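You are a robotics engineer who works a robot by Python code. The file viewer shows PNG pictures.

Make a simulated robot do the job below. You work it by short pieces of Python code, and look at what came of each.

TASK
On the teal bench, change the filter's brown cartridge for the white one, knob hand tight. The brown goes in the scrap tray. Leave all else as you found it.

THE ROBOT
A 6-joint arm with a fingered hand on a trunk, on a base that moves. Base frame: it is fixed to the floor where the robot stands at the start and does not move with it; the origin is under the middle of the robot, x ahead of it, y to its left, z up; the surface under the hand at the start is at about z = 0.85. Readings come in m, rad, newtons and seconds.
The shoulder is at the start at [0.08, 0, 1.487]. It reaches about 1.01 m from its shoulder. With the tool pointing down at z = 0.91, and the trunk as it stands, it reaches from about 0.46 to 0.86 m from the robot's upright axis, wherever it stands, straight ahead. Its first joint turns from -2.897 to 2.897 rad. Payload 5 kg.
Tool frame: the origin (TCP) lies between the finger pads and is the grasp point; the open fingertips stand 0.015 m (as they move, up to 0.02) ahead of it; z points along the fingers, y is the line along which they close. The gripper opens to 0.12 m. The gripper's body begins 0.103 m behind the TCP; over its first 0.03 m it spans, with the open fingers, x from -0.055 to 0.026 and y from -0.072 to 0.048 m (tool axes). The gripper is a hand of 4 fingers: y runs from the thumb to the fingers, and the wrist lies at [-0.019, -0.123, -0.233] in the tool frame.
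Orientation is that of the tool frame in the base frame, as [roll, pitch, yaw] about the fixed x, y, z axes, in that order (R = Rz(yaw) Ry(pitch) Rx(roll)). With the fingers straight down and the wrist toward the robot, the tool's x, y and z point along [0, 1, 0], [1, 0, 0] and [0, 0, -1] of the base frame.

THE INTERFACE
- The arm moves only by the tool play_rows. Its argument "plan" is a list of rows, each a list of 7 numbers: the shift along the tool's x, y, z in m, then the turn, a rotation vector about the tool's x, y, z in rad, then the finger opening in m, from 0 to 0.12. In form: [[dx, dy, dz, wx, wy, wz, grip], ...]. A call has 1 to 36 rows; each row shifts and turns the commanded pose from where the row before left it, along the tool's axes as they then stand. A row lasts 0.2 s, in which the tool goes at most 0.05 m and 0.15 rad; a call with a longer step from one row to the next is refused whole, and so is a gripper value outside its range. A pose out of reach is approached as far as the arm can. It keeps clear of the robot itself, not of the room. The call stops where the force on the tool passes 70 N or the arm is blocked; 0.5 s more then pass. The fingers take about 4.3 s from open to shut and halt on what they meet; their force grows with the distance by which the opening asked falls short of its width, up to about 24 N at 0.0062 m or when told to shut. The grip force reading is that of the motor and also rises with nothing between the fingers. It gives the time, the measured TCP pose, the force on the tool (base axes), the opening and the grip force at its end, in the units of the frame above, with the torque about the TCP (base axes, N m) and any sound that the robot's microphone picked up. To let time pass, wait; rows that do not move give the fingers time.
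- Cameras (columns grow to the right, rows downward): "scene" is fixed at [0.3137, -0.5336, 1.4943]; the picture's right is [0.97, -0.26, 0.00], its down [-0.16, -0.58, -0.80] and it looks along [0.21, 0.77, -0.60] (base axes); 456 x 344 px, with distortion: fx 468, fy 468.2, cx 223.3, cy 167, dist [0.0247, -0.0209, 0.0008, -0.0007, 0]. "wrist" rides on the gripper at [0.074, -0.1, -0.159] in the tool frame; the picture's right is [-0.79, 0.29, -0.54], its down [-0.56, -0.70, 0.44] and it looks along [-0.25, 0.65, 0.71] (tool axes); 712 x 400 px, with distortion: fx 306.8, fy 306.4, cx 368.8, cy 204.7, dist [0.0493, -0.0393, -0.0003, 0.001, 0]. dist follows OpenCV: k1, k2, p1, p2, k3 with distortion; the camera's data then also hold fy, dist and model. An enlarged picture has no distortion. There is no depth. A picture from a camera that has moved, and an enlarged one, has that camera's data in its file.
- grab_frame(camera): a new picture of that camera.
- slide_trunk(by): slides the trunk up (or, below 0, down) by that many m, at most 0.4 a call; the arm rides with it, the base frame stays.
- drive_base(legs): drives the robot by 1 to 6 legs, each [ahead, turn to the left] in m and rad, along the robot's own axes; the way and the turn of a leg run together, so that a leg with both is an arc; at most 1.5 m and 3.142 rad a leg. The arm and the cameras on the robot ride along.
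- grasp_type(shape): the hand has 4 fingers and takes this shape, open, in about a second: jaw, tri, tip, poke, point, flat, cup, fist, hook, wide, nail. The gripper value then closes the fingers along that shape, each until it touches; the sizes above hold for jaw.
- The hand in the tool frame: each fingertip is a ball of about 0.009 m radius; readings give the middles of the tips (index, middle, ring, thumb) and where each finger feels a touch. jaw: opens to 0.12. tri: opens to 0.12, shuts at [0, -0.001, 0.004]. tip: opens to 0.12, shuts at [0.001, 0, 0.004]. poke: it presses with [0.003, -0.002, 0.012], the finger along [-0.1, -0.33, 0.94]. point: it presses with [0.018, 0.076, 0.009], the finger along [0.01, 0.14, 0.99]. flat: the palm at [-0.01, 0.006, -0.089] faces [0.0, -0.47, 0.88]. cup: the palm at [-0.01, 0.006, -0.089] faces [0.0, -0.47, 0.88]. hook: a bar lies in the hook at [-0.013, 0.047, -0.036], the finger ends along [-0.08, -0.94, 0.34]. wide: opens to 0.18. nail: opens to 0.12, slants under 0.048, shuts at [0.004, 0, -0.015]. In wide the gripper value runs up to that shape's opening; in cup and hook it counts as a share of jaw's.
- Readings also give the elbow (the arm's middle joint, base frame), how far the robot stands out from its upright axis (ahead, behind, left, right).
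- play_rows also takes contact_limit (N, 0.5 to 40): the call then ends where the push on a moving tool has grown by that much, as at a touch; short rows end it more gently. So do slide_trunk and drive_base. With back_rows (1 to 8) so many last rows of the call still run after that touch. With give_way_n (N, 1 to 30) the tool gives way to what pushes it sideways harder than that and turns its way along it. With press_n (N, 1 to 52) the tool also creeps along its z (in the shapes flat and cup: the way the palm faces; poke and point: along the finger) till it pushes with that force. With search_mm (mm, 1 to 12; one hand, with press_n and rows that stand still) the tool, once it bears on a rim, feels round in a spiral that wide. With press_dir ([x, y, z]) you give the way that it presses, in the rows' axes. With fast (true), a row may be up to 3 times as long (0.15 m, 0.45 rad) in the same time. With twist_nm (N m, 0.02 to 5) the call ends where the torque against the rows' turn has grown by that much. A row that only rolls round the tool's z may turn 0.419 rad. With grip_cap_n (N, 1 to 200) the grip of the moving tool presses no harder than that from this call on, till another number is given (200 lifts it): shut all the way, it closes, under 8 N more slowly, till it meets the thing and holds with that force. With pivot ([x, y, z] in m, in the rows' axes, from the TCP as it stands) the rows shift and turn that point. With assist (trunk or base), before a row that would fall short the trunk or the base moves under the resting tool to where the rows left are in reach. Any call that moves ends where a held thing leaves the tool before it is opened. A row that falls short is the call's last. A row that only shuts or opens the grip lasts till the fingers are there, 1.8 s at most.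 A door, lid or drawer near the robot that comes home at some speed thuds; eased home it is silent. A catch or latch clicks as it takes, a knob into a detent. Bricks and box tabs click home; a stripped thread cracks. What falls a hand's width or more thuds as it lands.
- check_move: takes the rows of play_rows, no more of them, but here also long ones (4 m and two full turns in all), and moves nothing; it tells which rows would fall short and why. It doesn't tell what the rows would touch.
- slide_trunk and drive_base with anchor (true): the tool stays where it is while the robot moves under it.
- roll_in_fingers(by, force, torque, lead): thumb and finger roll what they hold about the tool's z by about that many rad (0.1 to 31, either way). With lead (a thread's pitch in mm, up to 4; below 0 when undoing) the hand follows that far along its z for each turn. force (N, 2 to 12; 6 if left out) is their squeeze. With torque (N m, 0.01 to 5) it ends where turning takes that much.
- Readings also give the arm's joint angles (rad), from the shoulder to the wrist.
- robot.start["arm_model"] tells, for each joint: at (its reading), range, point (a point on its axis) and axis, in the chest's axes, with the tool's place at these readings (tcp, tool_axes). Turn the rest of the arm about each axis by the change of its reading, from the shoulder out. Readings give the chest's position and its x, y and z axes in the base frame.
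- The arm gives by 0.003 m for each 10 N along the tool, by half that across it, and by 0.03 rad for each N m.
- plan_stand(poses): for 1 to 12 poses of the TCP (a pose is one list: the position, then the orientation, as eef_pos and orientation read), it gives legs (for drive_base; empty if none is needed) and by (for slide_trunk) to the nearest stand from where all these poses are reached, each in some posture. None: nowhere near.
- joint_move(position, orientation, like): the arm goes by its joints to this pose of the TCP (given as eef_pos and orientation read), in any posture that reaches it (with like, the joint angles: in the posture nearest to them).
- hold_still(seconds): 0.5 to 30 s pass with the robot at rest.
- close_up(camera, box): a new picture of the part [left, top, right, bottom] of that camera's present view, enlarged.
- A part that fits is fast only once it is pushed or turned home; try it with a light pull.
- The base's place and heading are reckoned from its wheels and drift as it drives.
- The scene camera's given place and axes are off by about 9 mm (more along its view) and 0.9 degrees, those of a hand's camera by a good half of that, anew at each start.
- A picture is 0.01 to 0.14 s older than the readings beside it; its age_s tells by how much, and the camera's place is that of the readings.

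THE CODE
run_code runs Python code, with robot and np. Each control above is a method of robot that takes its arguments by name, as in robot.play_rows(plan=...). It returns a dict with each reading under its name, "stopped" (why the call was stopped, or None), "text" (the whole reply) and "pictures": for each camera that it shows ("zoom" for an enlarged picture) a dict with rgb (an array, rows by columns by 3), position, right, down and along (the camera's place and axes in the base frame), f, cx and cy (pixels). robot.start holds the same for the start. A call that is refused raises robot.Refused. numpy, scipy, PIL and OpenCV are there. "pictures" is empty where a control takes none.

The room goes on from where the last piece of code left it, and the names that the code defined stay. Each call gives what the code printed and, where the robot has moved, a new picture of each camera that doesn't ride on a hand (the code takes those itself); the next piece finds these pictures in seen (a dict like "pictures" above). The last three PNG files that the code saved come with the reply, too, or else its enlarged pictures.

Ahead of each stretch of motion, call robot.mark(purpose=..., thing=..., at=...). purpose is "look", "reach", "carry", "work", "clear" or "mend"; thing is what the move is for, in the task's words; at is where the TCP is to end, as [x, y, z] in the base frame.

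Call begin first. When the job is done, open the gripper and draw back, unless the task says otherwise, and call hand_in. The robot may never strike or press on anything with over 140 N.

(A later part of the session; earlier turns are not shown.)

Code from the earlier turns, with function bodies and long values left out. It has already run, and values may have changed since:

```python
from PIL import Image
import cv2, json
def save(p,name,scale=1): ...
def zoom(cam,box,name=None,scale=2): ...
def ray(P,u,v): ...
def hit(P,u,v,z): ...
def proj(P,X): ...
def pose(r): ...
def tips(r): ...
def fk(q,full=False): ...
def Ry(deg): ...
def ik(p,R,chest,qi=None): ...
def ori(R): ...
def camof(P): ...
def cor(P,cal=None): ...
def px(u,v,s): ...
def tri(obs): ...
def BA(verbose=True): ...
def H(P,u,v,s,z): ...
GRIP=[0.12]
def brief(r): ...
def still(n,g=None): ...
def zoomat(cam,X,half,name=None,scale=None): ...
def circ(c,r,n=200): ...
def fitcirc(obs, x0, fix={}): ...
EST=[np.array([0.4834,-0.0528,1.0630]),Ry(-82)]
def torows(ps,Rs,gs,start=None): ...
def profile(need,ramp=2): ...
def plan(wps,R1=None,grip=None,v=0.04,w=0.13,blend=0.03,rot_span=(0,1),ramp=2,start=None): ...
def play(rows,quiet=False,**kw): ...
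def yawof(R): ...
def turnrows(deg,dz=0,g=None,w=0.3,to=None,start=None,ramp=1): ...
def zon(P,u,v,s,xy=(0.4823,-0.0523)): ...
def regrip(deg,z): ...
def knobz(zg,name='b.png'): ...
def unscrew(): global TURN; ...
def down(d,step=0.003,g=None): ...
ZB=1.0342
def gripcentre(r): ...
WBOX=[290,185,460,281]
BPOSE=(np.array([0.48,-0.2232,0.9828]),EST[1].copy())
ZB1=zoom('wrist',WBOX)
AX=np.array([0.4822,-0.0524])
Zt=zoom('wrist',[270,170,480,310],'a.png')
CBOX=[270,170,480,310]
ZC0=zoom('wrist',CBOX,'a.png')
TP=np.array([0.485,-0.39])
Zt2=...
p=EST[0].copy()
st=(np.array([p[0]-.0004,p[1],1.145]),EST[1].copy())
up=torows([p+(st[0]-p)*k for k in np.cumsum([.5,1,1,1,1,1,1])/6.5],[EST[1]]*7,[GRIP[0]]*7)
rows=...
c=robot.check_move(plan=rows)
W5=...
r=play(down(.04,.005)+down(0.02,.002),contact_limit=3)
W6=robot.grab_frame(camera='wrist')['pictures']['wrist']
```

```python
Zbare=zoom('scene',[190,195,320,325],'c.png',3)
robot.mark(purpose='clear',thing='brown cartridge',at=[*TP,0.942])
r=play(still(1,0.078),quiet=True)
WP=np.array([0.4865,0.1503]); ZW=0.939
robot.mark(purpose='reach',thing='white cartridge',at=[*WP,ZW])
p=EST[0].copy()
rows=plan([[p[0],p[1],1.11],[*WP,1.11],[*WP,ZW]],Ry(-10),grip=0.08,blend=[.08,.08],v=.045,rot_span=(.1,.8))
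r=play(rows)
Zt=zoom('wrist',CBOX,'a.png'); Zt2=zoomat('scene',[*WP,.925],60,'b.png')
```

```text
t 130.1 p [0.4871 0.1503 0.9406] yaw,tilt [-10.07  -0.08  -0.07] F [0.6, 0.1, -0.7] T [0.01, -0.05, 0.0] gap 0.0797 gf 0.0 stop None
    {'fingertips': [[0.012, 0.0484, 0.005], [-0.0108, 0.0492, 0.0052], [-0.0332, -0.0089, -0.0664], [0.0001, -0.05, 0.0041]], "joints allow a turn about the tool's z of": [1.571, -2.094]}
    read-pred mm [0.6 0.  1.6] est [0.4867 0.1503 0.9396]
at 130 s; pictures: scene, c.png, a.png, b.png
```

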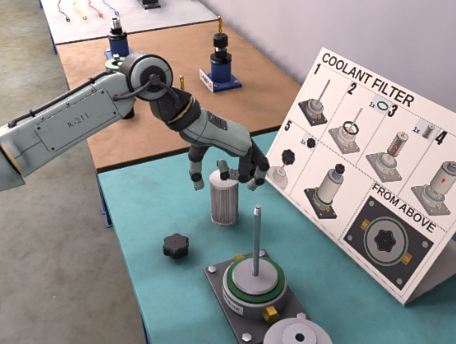

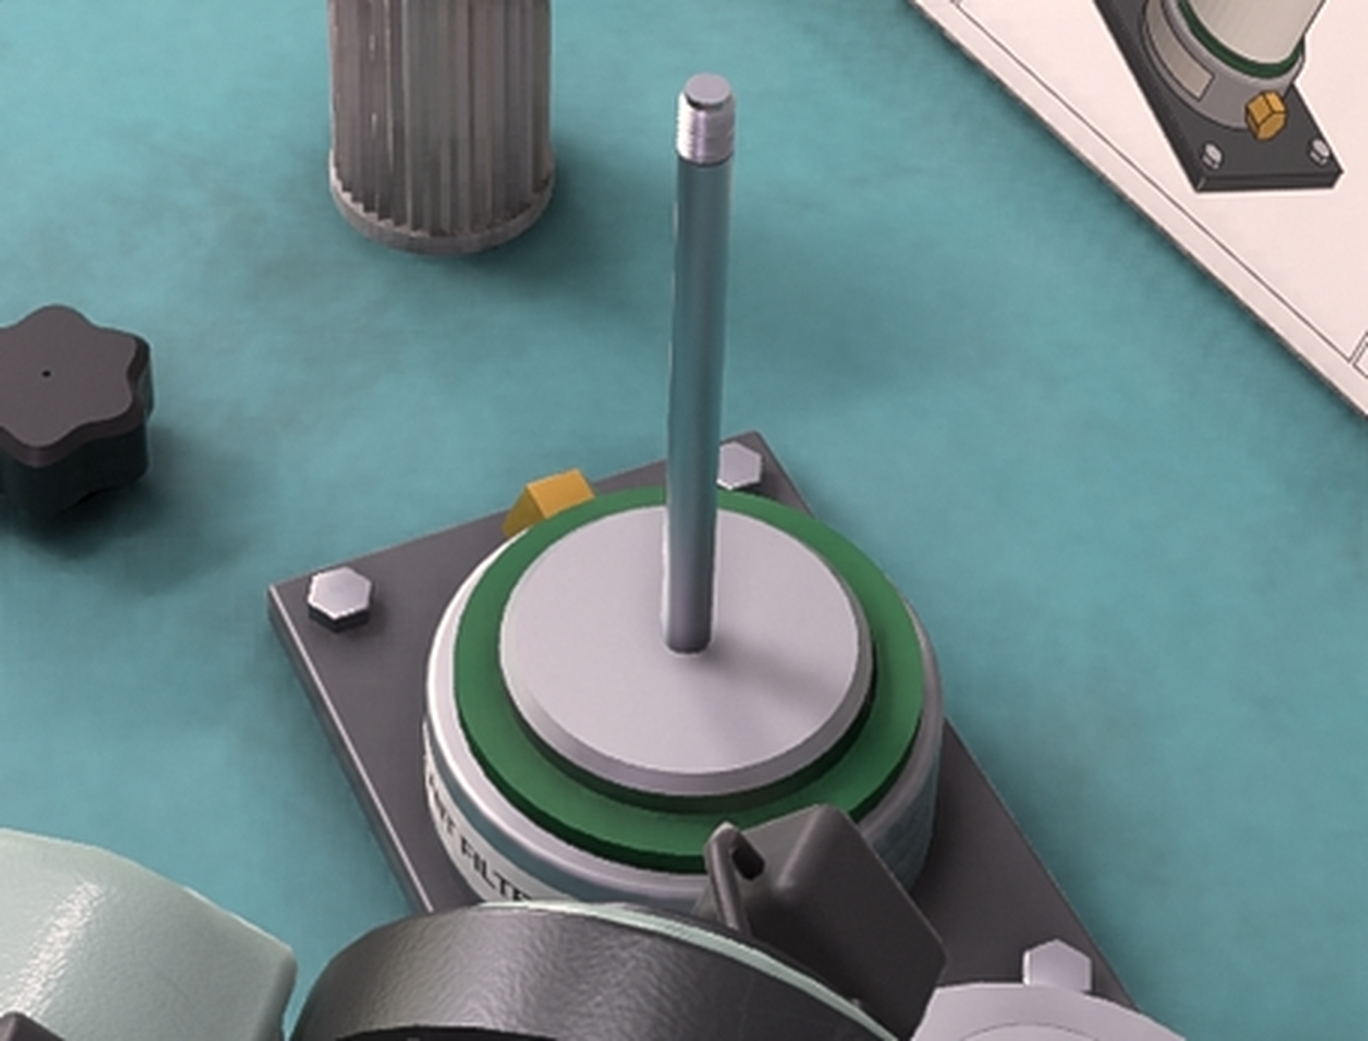

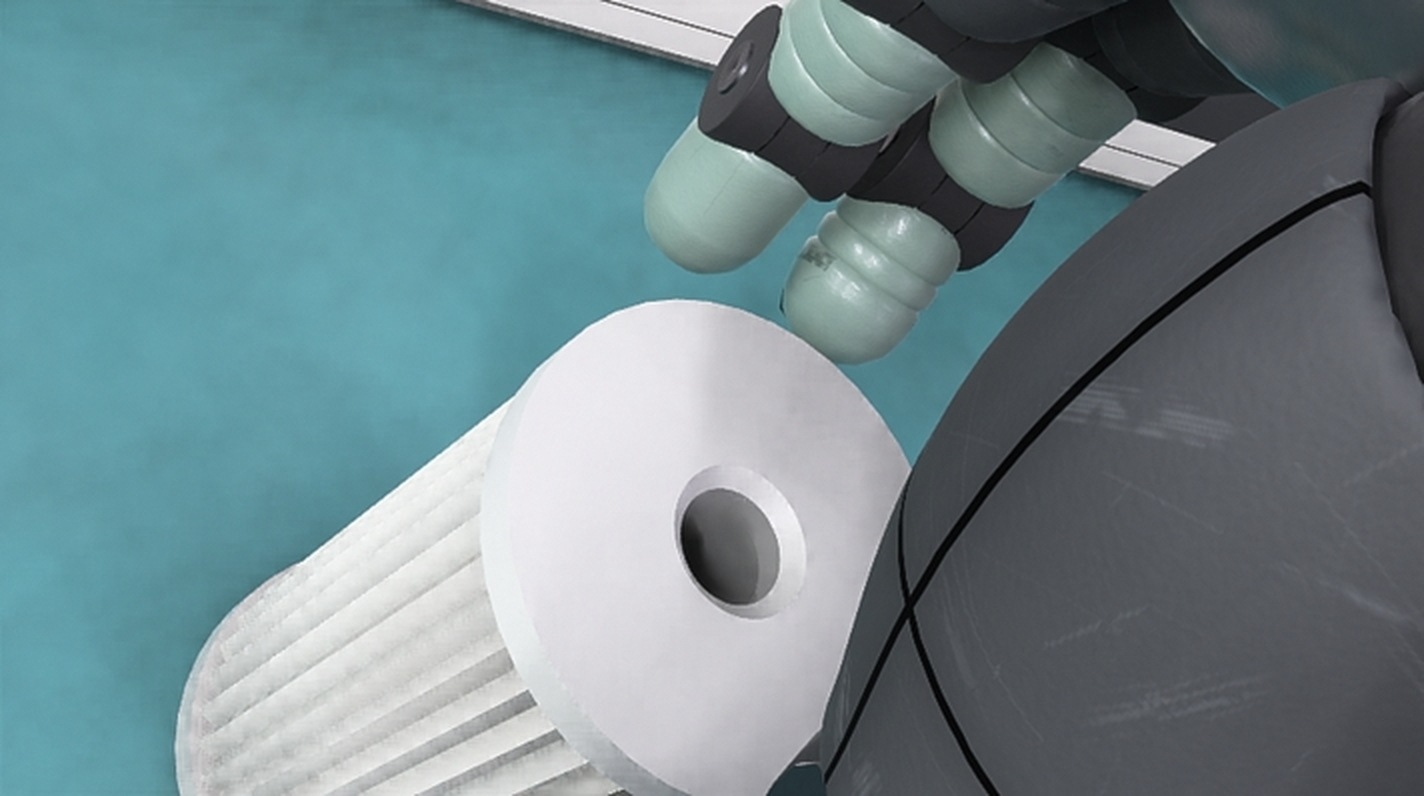

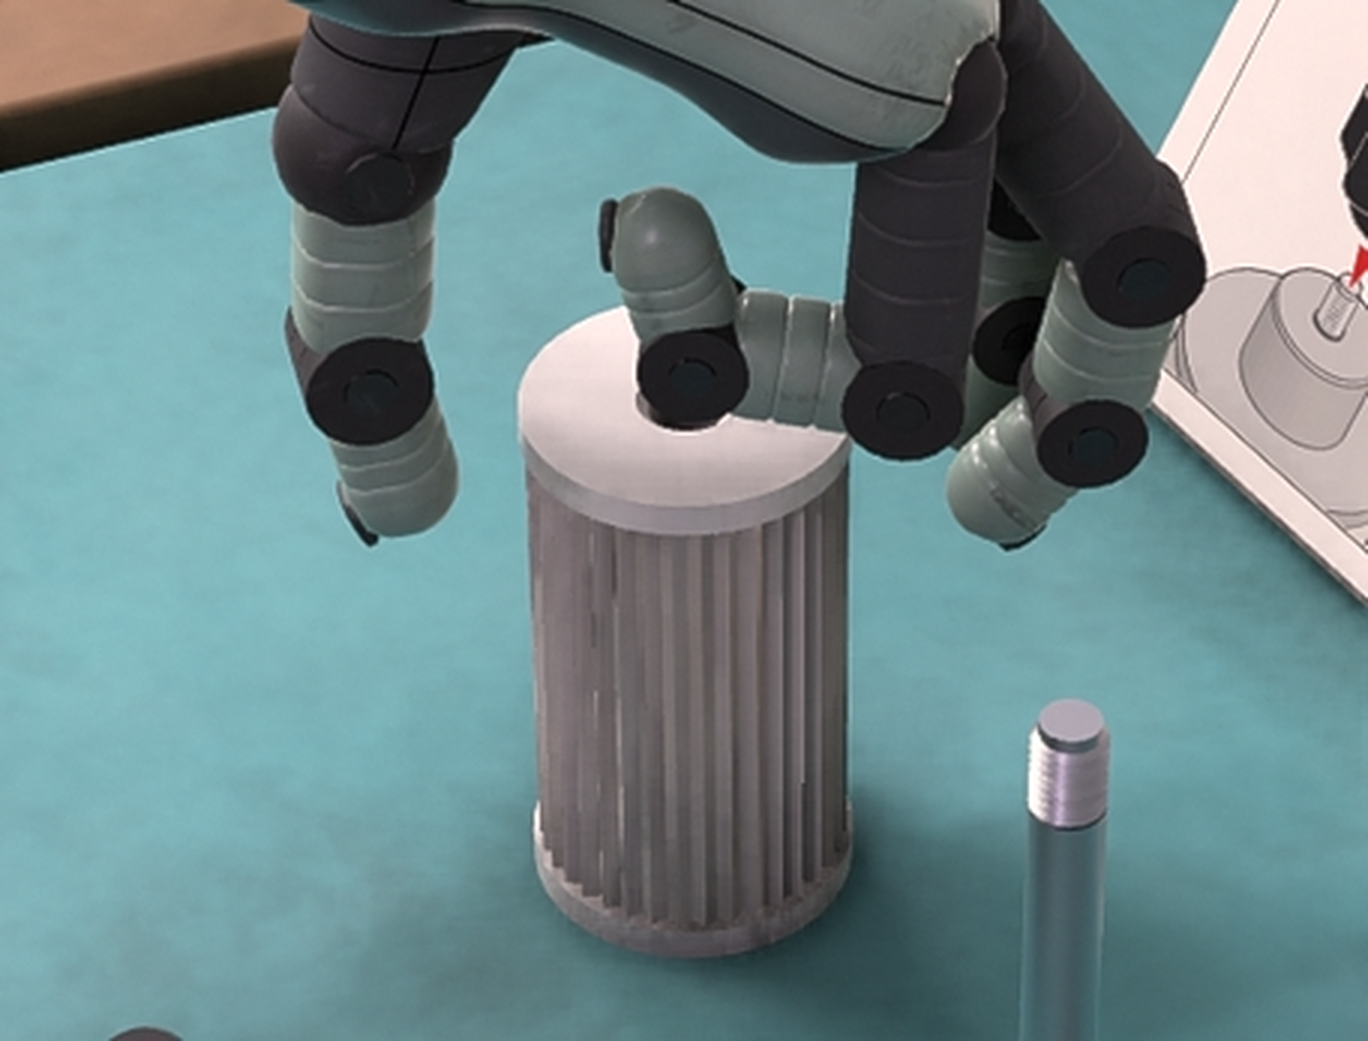

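```python
print(H(Zt,740,541,2,.952),H(ZC0,773,520,2,1.010))
rows=torows([EST[0]+[-.001,0,-.001]],[EST[1]],[0.07])+still(1,0.04)+still(2,0.04)
r=play(rows,grip_cap_n=14); print(gripcentre(r)); ZWg=EST[0][2]
ZC1=zoom('wrist',CBOX)
if r['finger_gap']>.043 and sum(t is not None for t in r['touch'])==3:
    robot.mark(purpose='carry',thing='white cartridge',at=[*AX,0.998])
    p=EST[0].copy(); zh=1.053+.012+(ZWg-.852)
    rows=plan([[p[0],p[1],zh+.02],[AX[0],AX[1]+.012,zh+.012],[*AX,zh]],Ry(-10),blend=[.08,.02],v=.035)
    r=play(rows+still(2))
    ZC2=zoom('wrist',[255,205,445,355],'a.png'); ZC2s=zoomat('scene',[*AX,1.10],72,'b.png')
```

```text
[0.4852 0.1522 0.952 ] [ 0.4816 -0.0526  1.01  ]
t 132.2 p [0.4873 0.149  0.9398] yaw,tilt [-10.07  -0.19  -0.09] F [0.6, -0.4, -0.6] T [-0.05, -0.05, 0.0] gap 0.046 gf 14.3 stop None
    {'mean force': [0.16, -0.03, 0.26], 'fingertips': [[0.0116, 0.0303, 0.0048], [-0.0102, 0.032, 0.005], [-0.0337, -0.0071, -0.0761], [0.0001, -0.0352, 0.0029]], 'touch': [[0.009, 0.0248, 0.0047], [-0.01, 0.0265, 0.0047], None, [0.0008, -0.0284, 0.003]], "joints allow a turn about the tool's z of": [1.571, -2.094]}
    read-pred mm [ 1.6 -1.3  1.2] est [0.4863 0.1498 0.939 ]
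(array([-0.0018, -0.0011,  0.0341]), array([0.4859, 0.1474, 0.9398]))
t 135.5 p [ 0.4833 -0.0526  1.151 ] yaw,tilt [-10.07  -0.08  -0.07] F [-0.6, -0.1, 0.1] T [0.0, -0.01, 0.0] gap 0.046 gf 14.4 stop None
    {'mean force': [0.21, -0.53, -0.93], 'fingertips': [[0.0116, 0.0303, 0.0048], [-0.0102, 0.032, 0.005], [-0.0338, -0.0048, -0.0775], [0.0001, -0.0352, 0.0029]], 'touch': [[0.009, 0.0249, 0.005], [-0.0104, 0.0257, 0.0048], None, [0.0, -0.0281, 0.0033]], "joints allow a turn about the tool's z of": [1.047, -1.396]}
    read-pred mm [ 1.1 -0.2 -1. ] est [ 0.4826 -0.0525  1.1516]
at 136 s; pictures: scene, a.png, b.png
```

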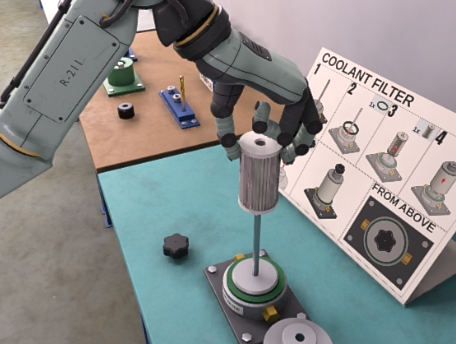

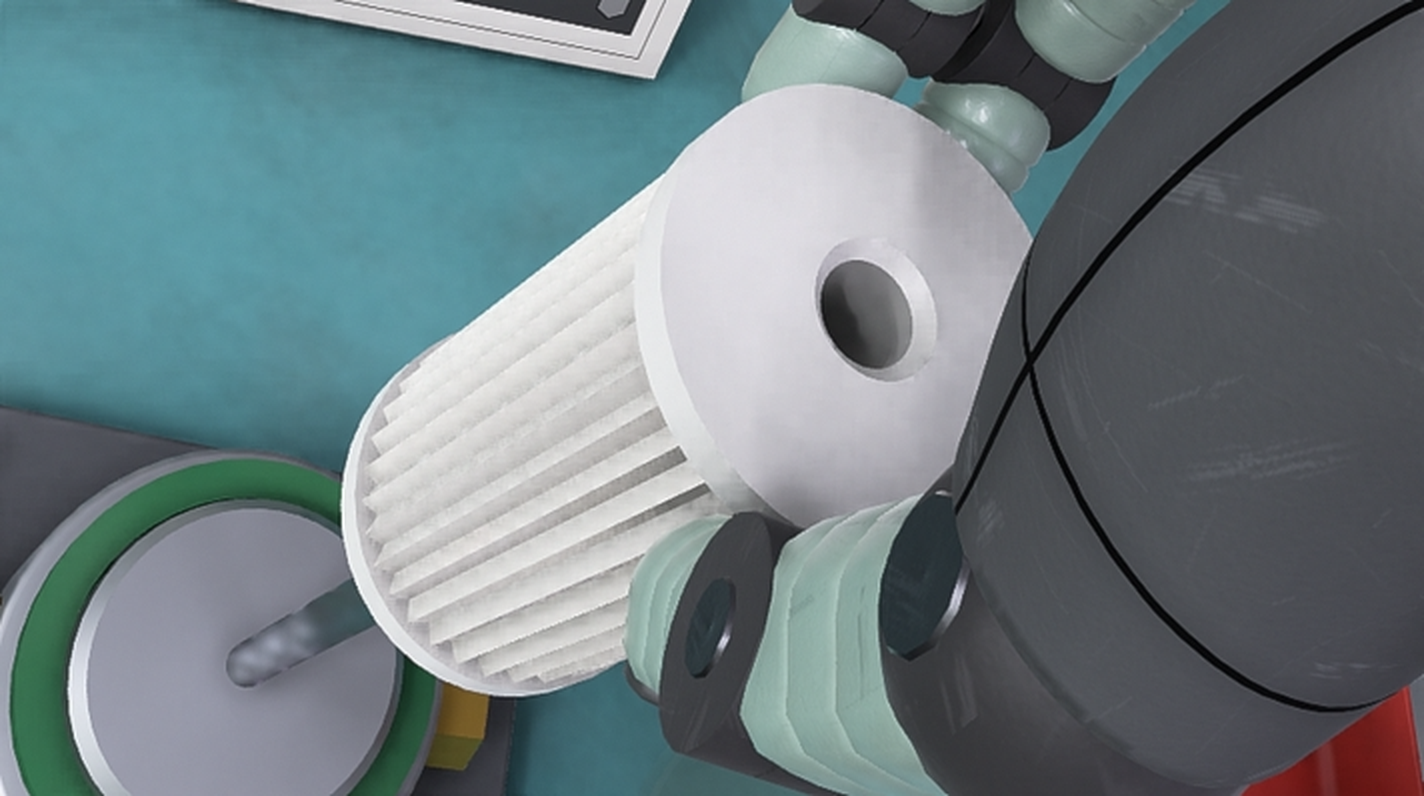

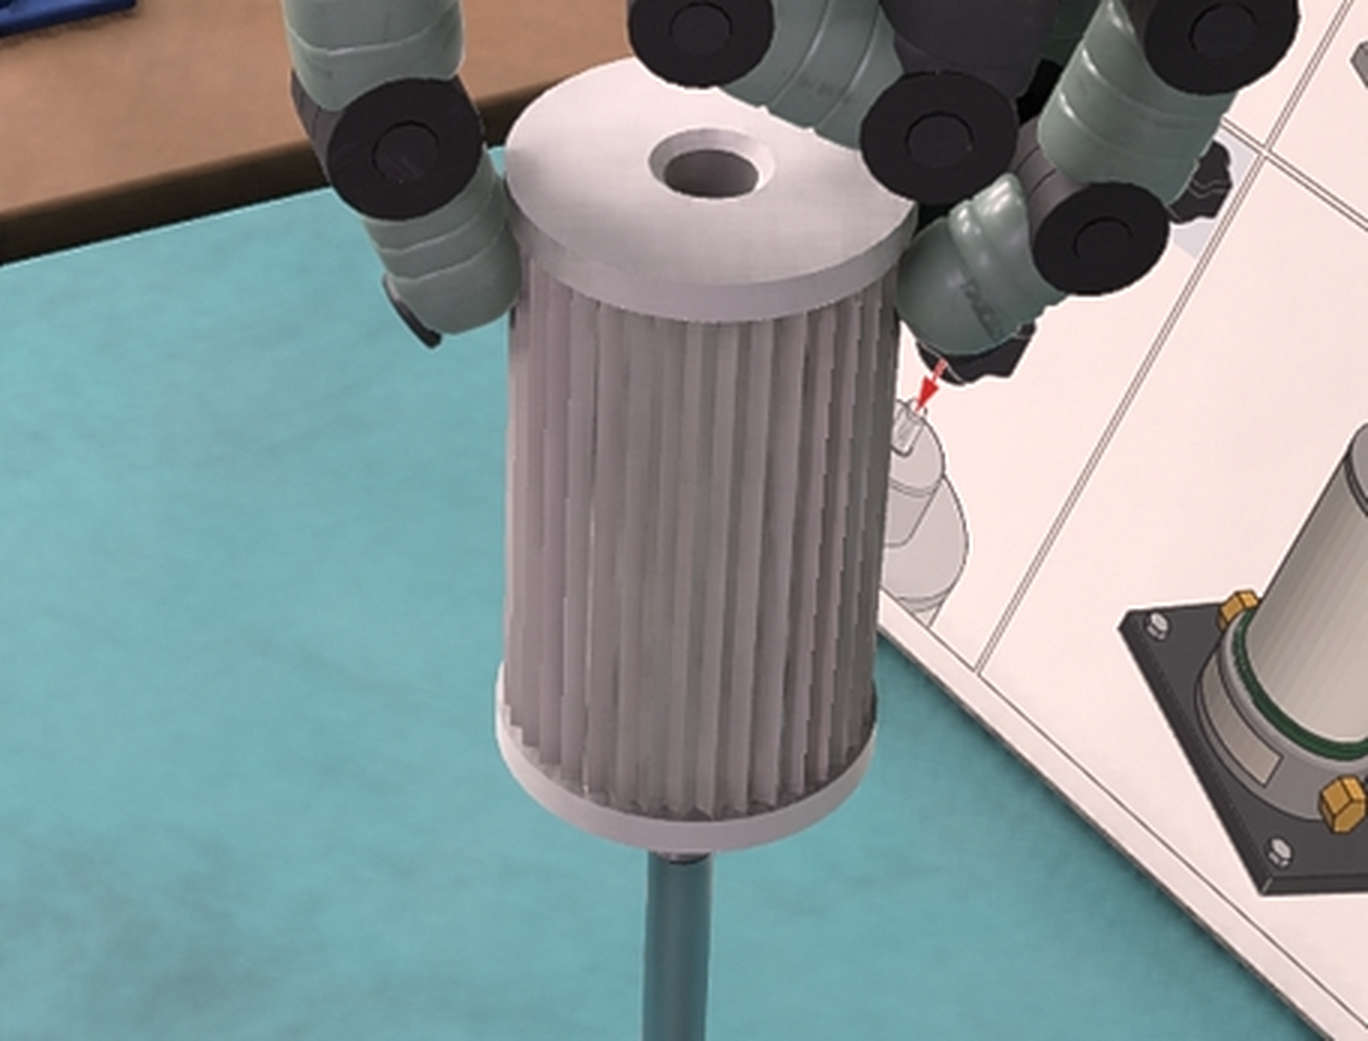

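```python
top=tri([(ZC2,px(876,309,2)),(ZC2s,px(712,163,3))]); print('top',top)
bot=fitcirc([(ZC2,2,[(341,510),(352,578),(385,636),(440,681),(510,697),(356,435)]),(ZC2s,3,[(497,735),(530,800),(600,842),(685,854),(770,843),(840,805),(873,745)])],[*AX,1.065,.028],{3:.0279}); print('bot',bot)
print('rod base wrist',H(ZC2,247,666,2,.910),'scene',H(Zbare,688,637,3,.910))
print('spigot',fitcirc([(ZC2,2,[(88,680),(245,508),(396,660),(140,552),(340,785),(108,762)]),(Zbare,3,[(513,640),(858,640),(690,773),(560,729),(810,730),(600,523),(780,529)])],[*AX,.91,.035]))
def overlay(P,circles,name,s=2):
    im=np.array(Image.fromarray(np.asarray(P['rgb']).astype(np.uint8)).resize((P['rgb'].shape[1]*s,P['rgb'].shape[0]*s),Image.LANCZOS))
    for c,rr,col in circles:
        for u,v in (proj(cor(P),circ(c,rr,60))+.5)*s-.5: cv2.circle(im,(int(round(u)),int(round(v))),1,col,-1)
    Image.fromarray(im).save(name)
L=[(bot[0][:3],.0279,(255,0,0)),(top,.0279,(255,0,0)),([.4824,-.0524,1.053],.005,(0,0,255)),([.4824,-.0524,1.0],.005,(0,0,255)),([.4824,-.0524,.91],.005,(0,0,255))]
overlay(ZC2,L,'a.png',2); overlay(ZC2s,L,'b.png',3)
```

```text
top [ 0.4831 -0.0523  1.1615]
bot (array([ 0.4826, -0.0519,  1.0615,  0.0279]), np.float64(0.0009518475992347022))
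rod base wrist [ 0.4824 -0.0533  0.91  ] scene [ 0.4827 -0.0532  0.91  ]
spigot (array([ 0.4824, -0.0531,  0.9109,  0.0339]), np.float64(0.0010421817143599355))
at 136 s; pictures: a.png, b.png
```

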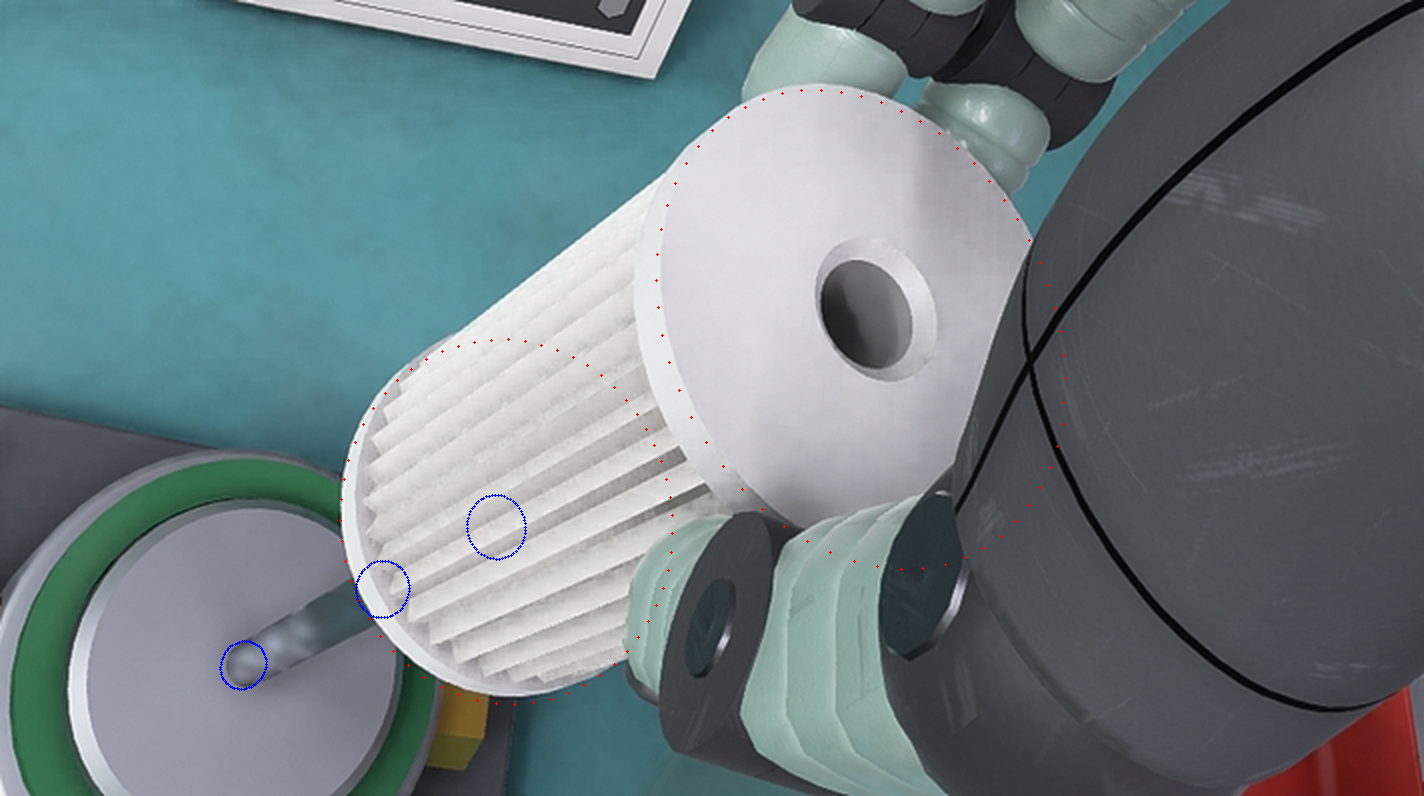

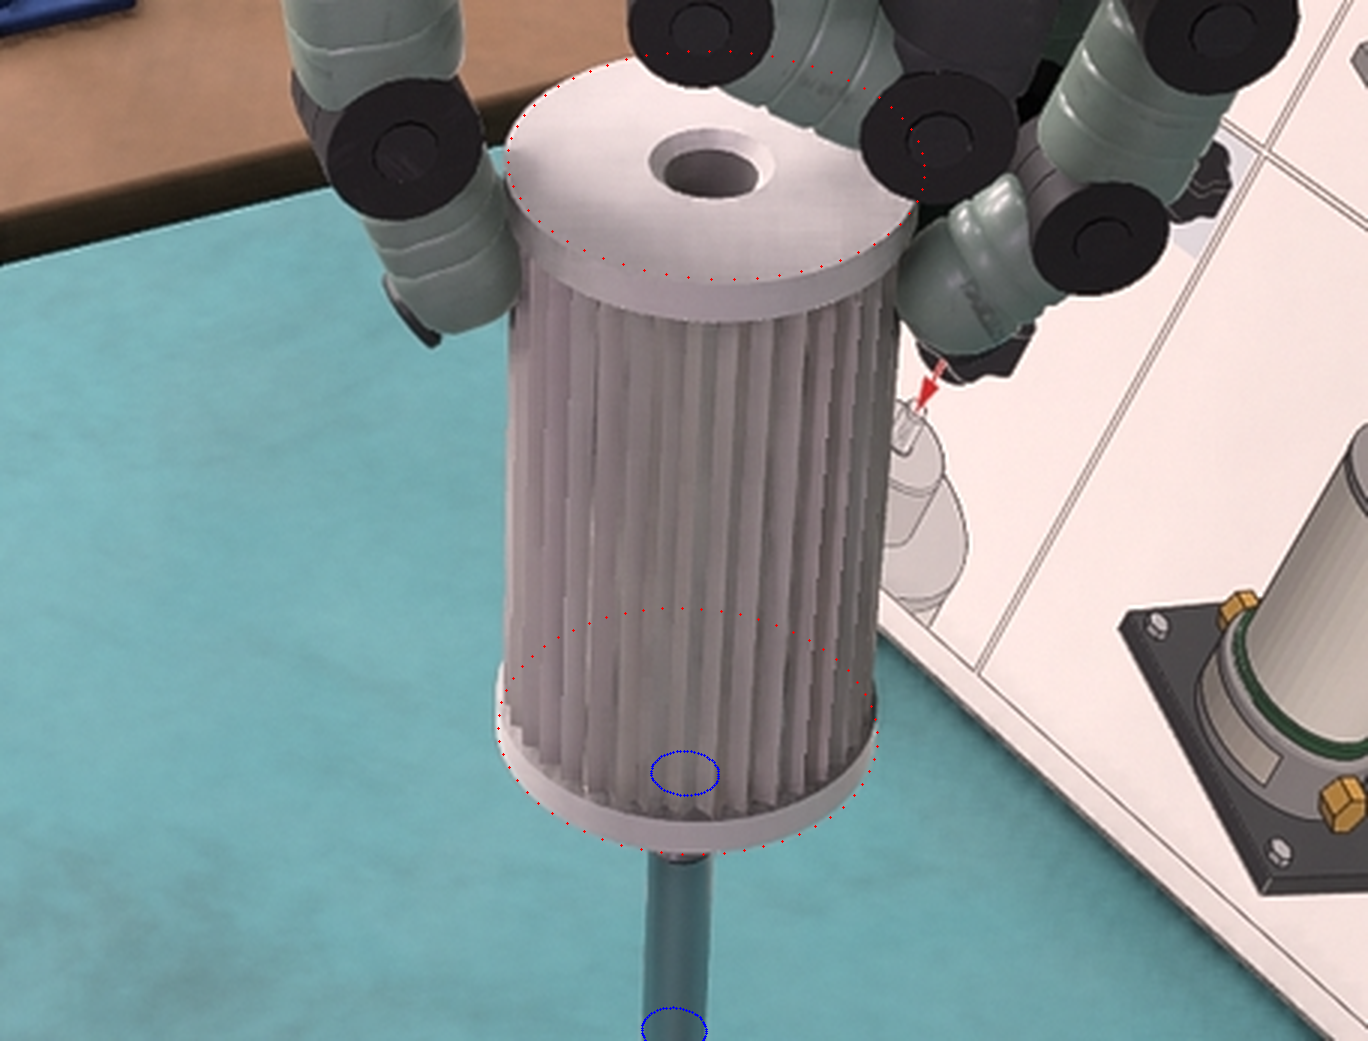

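```python
rows=[list(a) for a in down(.145,.00501)+down(.0119,.002)]
d=EST[1].T@np.array([-.0002,-.0006,0]); rows[0][:3]=[float(a) for a in np.array(rows[0][:3])+d]
r=play(rows,contact_limit=6)
Zt=zoom('wrist',CBOX,'a.png'); Zt2=zoom('scene',[170,170,340,330],'b.png',3)
```

```text
t 143.3 p [ 0.4819 -0.0521  0.9993] yaw,tilt [-10.07  -0.08  -0.07] F [0.4, -0.5, 1.2] T [0.0, 0.0, 0.01] gap 0.046 gf 14.0 stop stopped in row 35: the force on the tool changed by as much as was asked; the commanded pose now lies on the row's line, as far along as the tool got
    {'fingertips': [[0.0116, 0.0303, 0.0048], [-0.0121, 0.0319, 0.005], [-0.0338, -0.0048, -0.0775], [0.0013, -0.0352, 0.0034]], 'touch': [[0.009, 0.0245, 0.0054], [-0.0102, 0.0245, 0.0052], None, [-0.0003, -0.028, 0.0028]], "joints allow a turn about the tool's z of": [1.745, -2.269], 'stopped in row 35': "the force on the tool changed by as much as was asked; the commanded pose now lies on the row's line, as far along as the tool got"}
    read-pred mm [-0.5  1.   4.6] est [ 0.4819 -0.0521  0.9993]
at 143 s; pictures: scene, a.png, b.png
```

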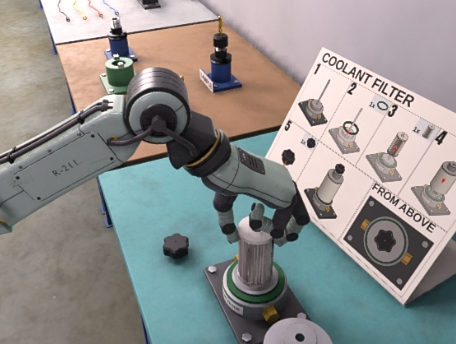

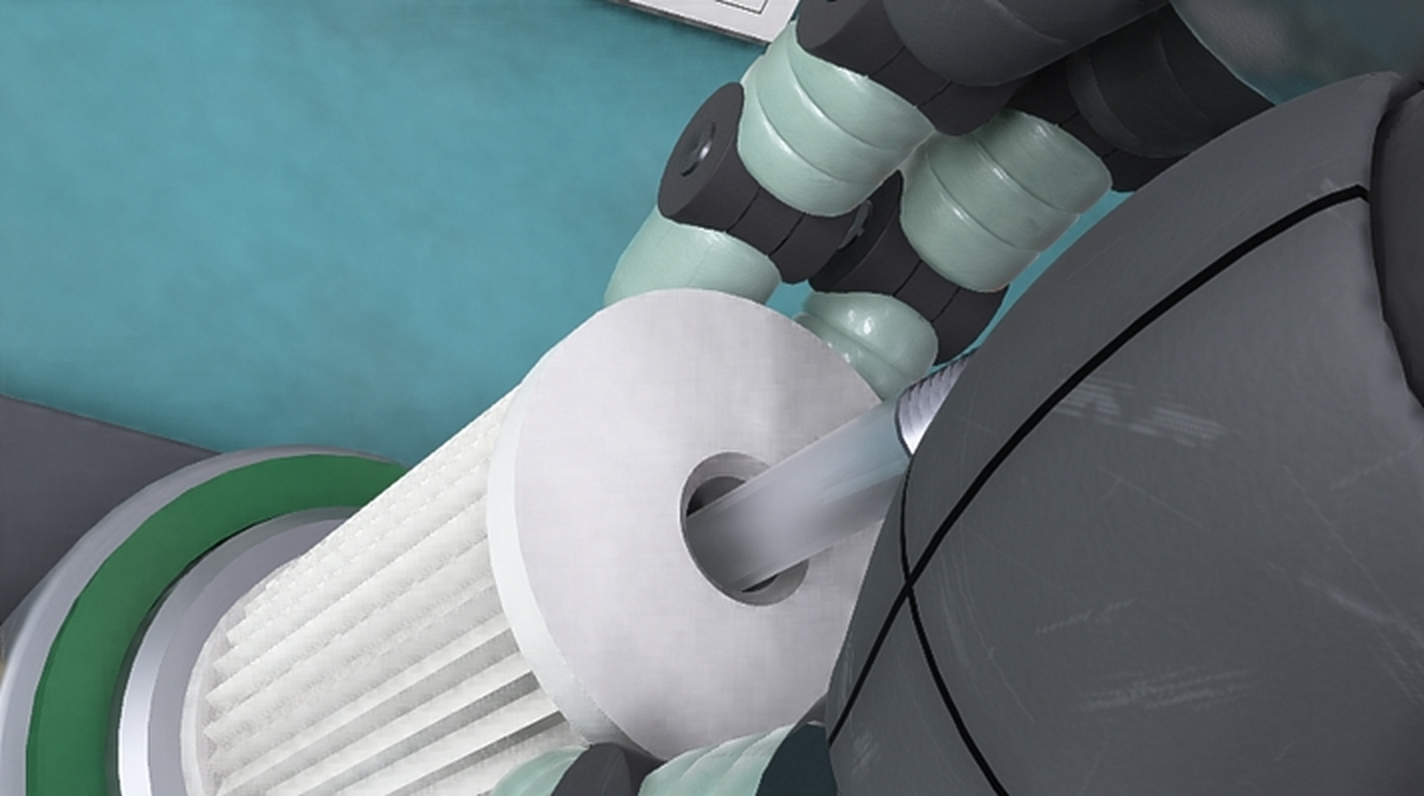

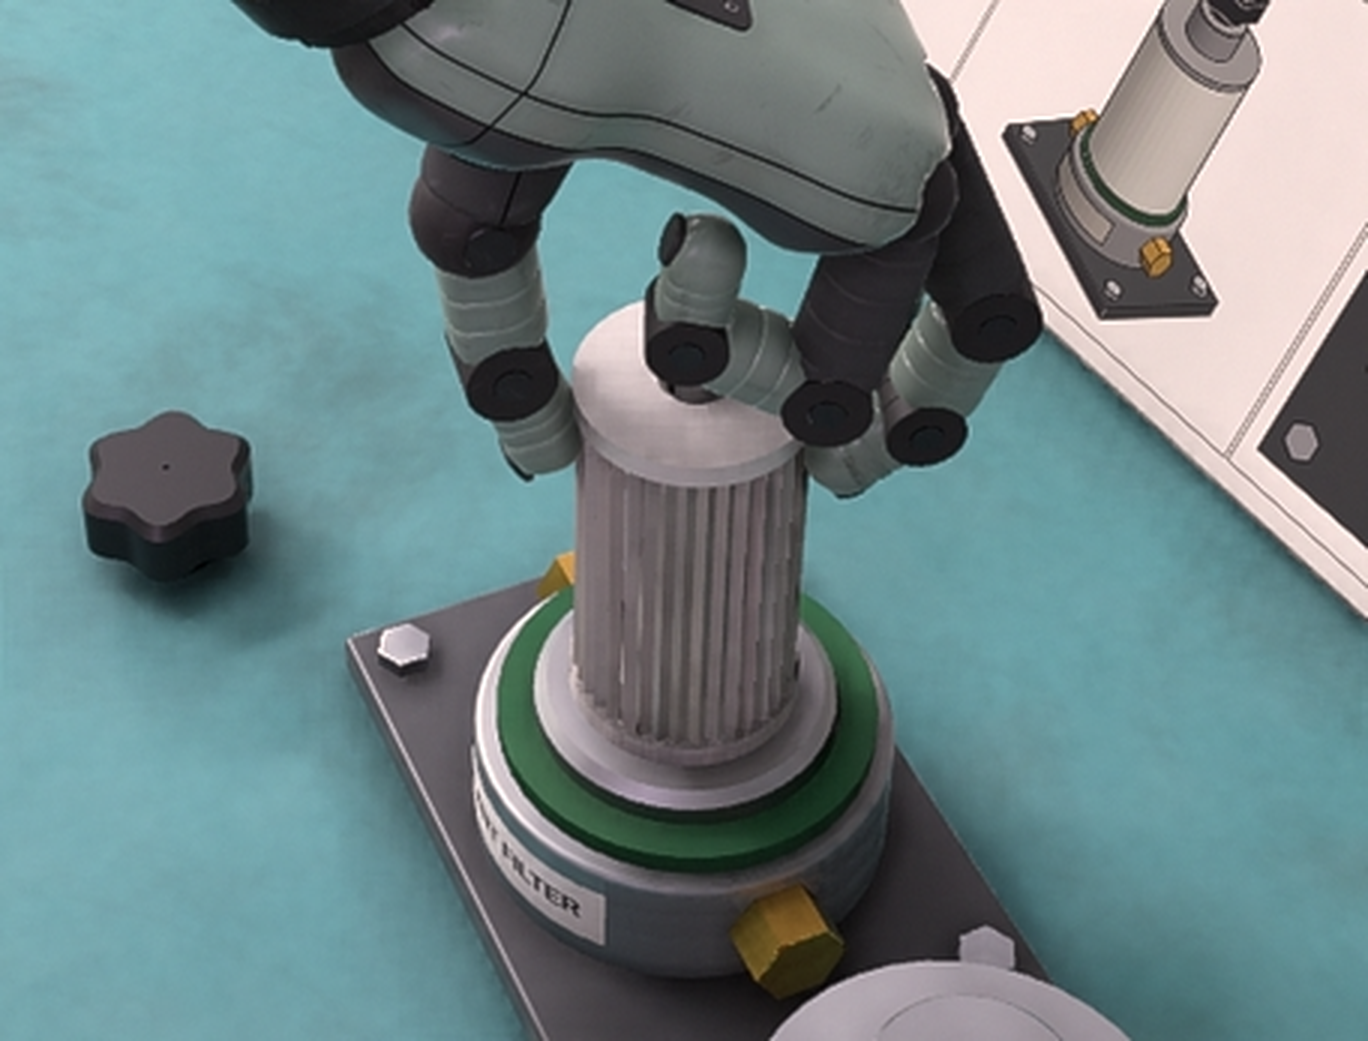

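```python
robot.mark(purpose='clear',thing='white cartridge',at=[*AX,0.999])
r=play(still(1,0.074),quiet=True)
b=BPOSE[0]+[-.0003,0,0.0003]
robot.mark(purpose='reach',thing='filter bowl',at=list(map(float,b)))
p=EST[0].copy()
rows=plan([[p[0],p[1],1.105],[b[0],b[1],1.10],b],Ry(-10),grip=0.074,blend=[.03,.06],v=.035)
for a in rows[5:]: a[6]=0.06
r=play(rows)
Zt=zoom('wrist',WBOX,'a.png'); save(ZB1,'b.png',2); Zwhite=zoom('scene',[170,170,340,330])
W7=robot.grab_frame(camera='wrist')['pictures']['wrist']; save(W7,'c.png',2)
```

```text
t 147.8 p [ 0.4784 -0.2235  0.9826] yaw,tilt [-10.07   0.09   0.02] F [-0.9, -0.3, 1.3] T [0.03, 0.0, 0.0] gap 0.0597 gf 0.1 stop None
    {'fingertips': [[0.0104, 0.0393, 0.0051], [-0.0105, 0.0395, 0.0042], [-0.033, -0.0081, -0.0664], [-0.0002, -0.0394, 0.0028]], "joints allow a turn about the tool's z of": [2.269, -1.571]}
    read-pred mm [-1.3 -0.3 -0.5] est [ 0.4792 -0.2233  0.9829]
at 148 s; pictures: scene, a.png, b.png, c.png
```

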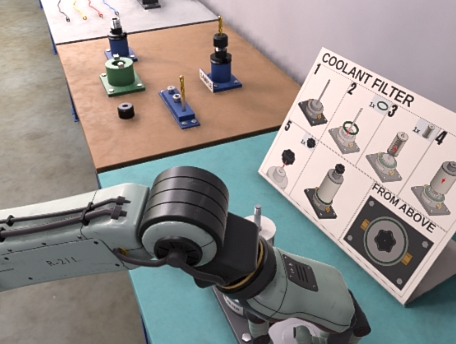

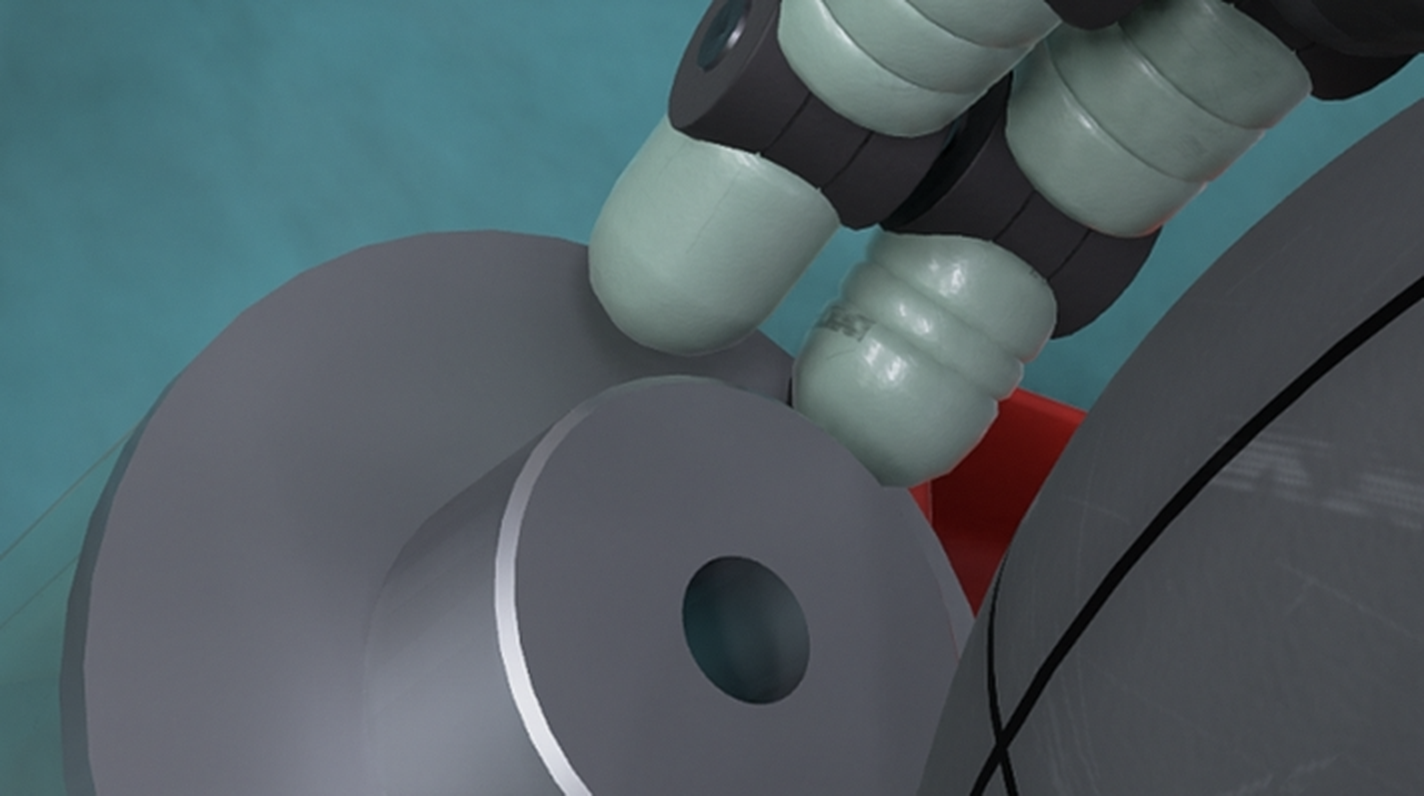

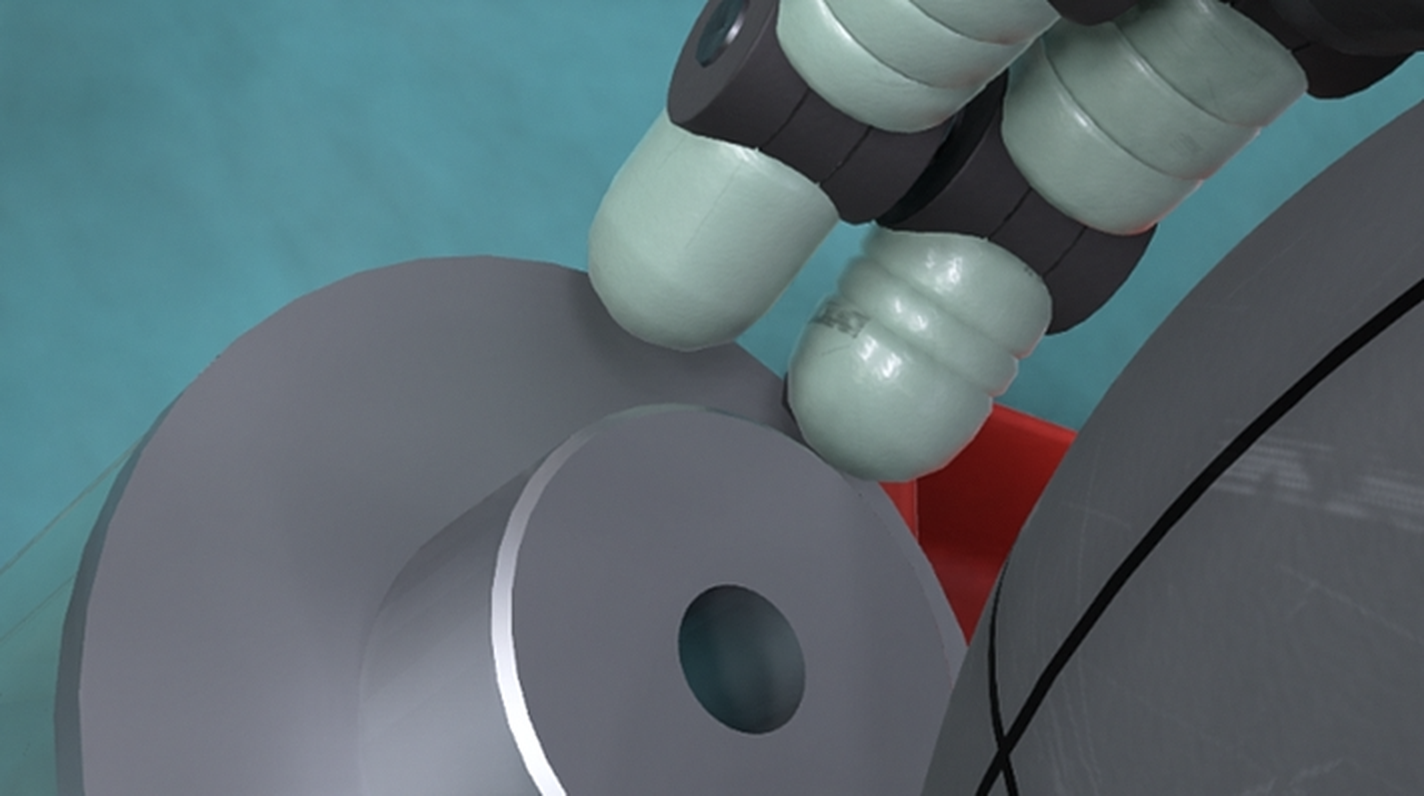

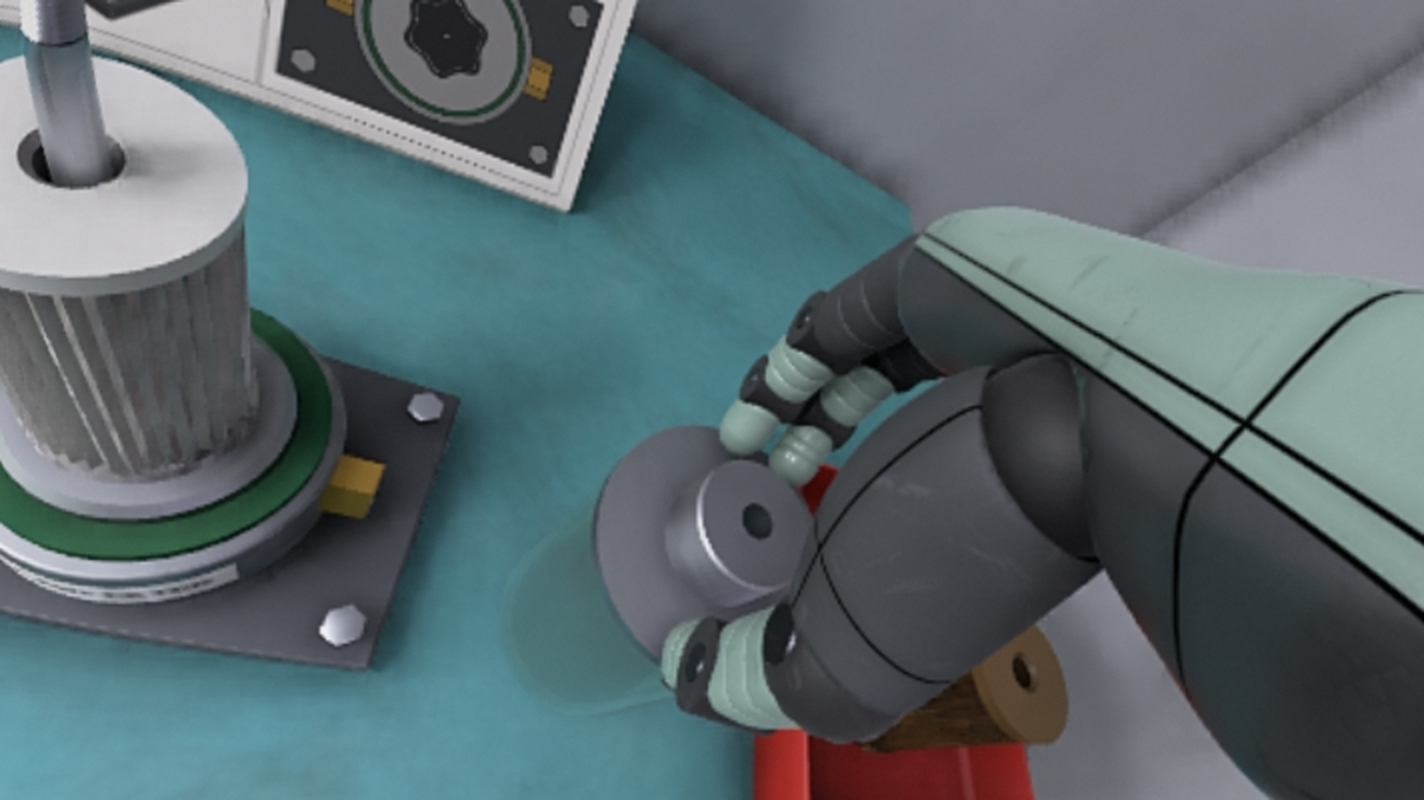

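```python
d=H(Zt,746,630,2,.988)-H(Zt,742,659,2,.988); print(d)
rows=torows([EST[0]+d*.85],[EST[1]],[0.054])+still(1,0.028)+still(2,0.028)
r=play(rows,grip_cap_n=200); print(gripcentre(r))
if r['finger_gap']>.03 and sum(t is not None for t in r['touch'])==3:
    AX=np.array([0.4824,-0.0526])
    robot.mark(purpose='carry',thing='filter bowl',at=[*AX,ZB])
    p=EST[0].copy()
    rows=plan([[p[0],p[1],1.218],[*AX,1.218],[*AX,1.086]],Ry(-10),blend=[.06,.02],v=.03)
    r=play(rows+still(2))
    ZB2=zoom('wrist',[245,205,435,365],'a.png'); ZB2s=zoomat('scene',[*AX,1.03],90,'b.png')
```

```text
[ 0.0024 -0.      0.    ]
t 149.3 p [ 0.4812 -0.2246  0.9831] yaw,tilt [-10.07   0.11  -0.1 ] F [1.5, 0.6, 1.2] T [0.01, 0.03, 0.01] gap 0.0376 gf 23.9 stop None
    {'mean force': [0.32, -0.02, 0.77], 'fingertips': [[0.0112, 0.0283, 0.0033], [-0.0124, 0.0292, 0.0042], [-0.0335, -0.0068, -0.0763], [0.0008, -0.0232, 0.0025]], 'touch': [[0.0082, 0.0227, 0.0041], [-0.0083, 0.0232, 0.0046], None, [0.0006, -0.0148, 0.0018]], "joints allow a turn about the tool's z of": [2.094, -1.396]}
    read-pred mm [-0.1 -1.3  0.2] est [ 0.4813 -0.2238  0.983 ]
(array([-0.0015,  0.0041,  0.0274]), array([ 0.4849, -0.2268,  0.9831]))
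t 153.7 p [ 0.4818 -0.0531  1.085 ] yaw,tilt [-10.07   0.13   0.43] F [0.2, -0.2, -3.1] T [0.01, 0.02, 0.02] gap 0.0368 gf 24.3 stop None
    {'mean force': [-0.16, 0.09, -3.14], 'fingertips': [[0.0112, 0.0283, 0.0033], [-0.0108, 0.0291, 0.0038], [-0.0332, -0.005, -0.078], [0.0008, -0.0232, 0.0025]], 'touch': [[0.0081, 0.023, 0.003], [-0.0081, 0.0227, 0.0032], None, [0.0006, -0.0162, 0.0023]], "joints allow a turn about the tool's z of": [1.222, -1.745]}
    read-pred mm [-0.6 -0.5 -0.1] est [ 0.4822 -0.0528  1.086 ]
at 154 s; pictures: scene, a.png, b.png
```

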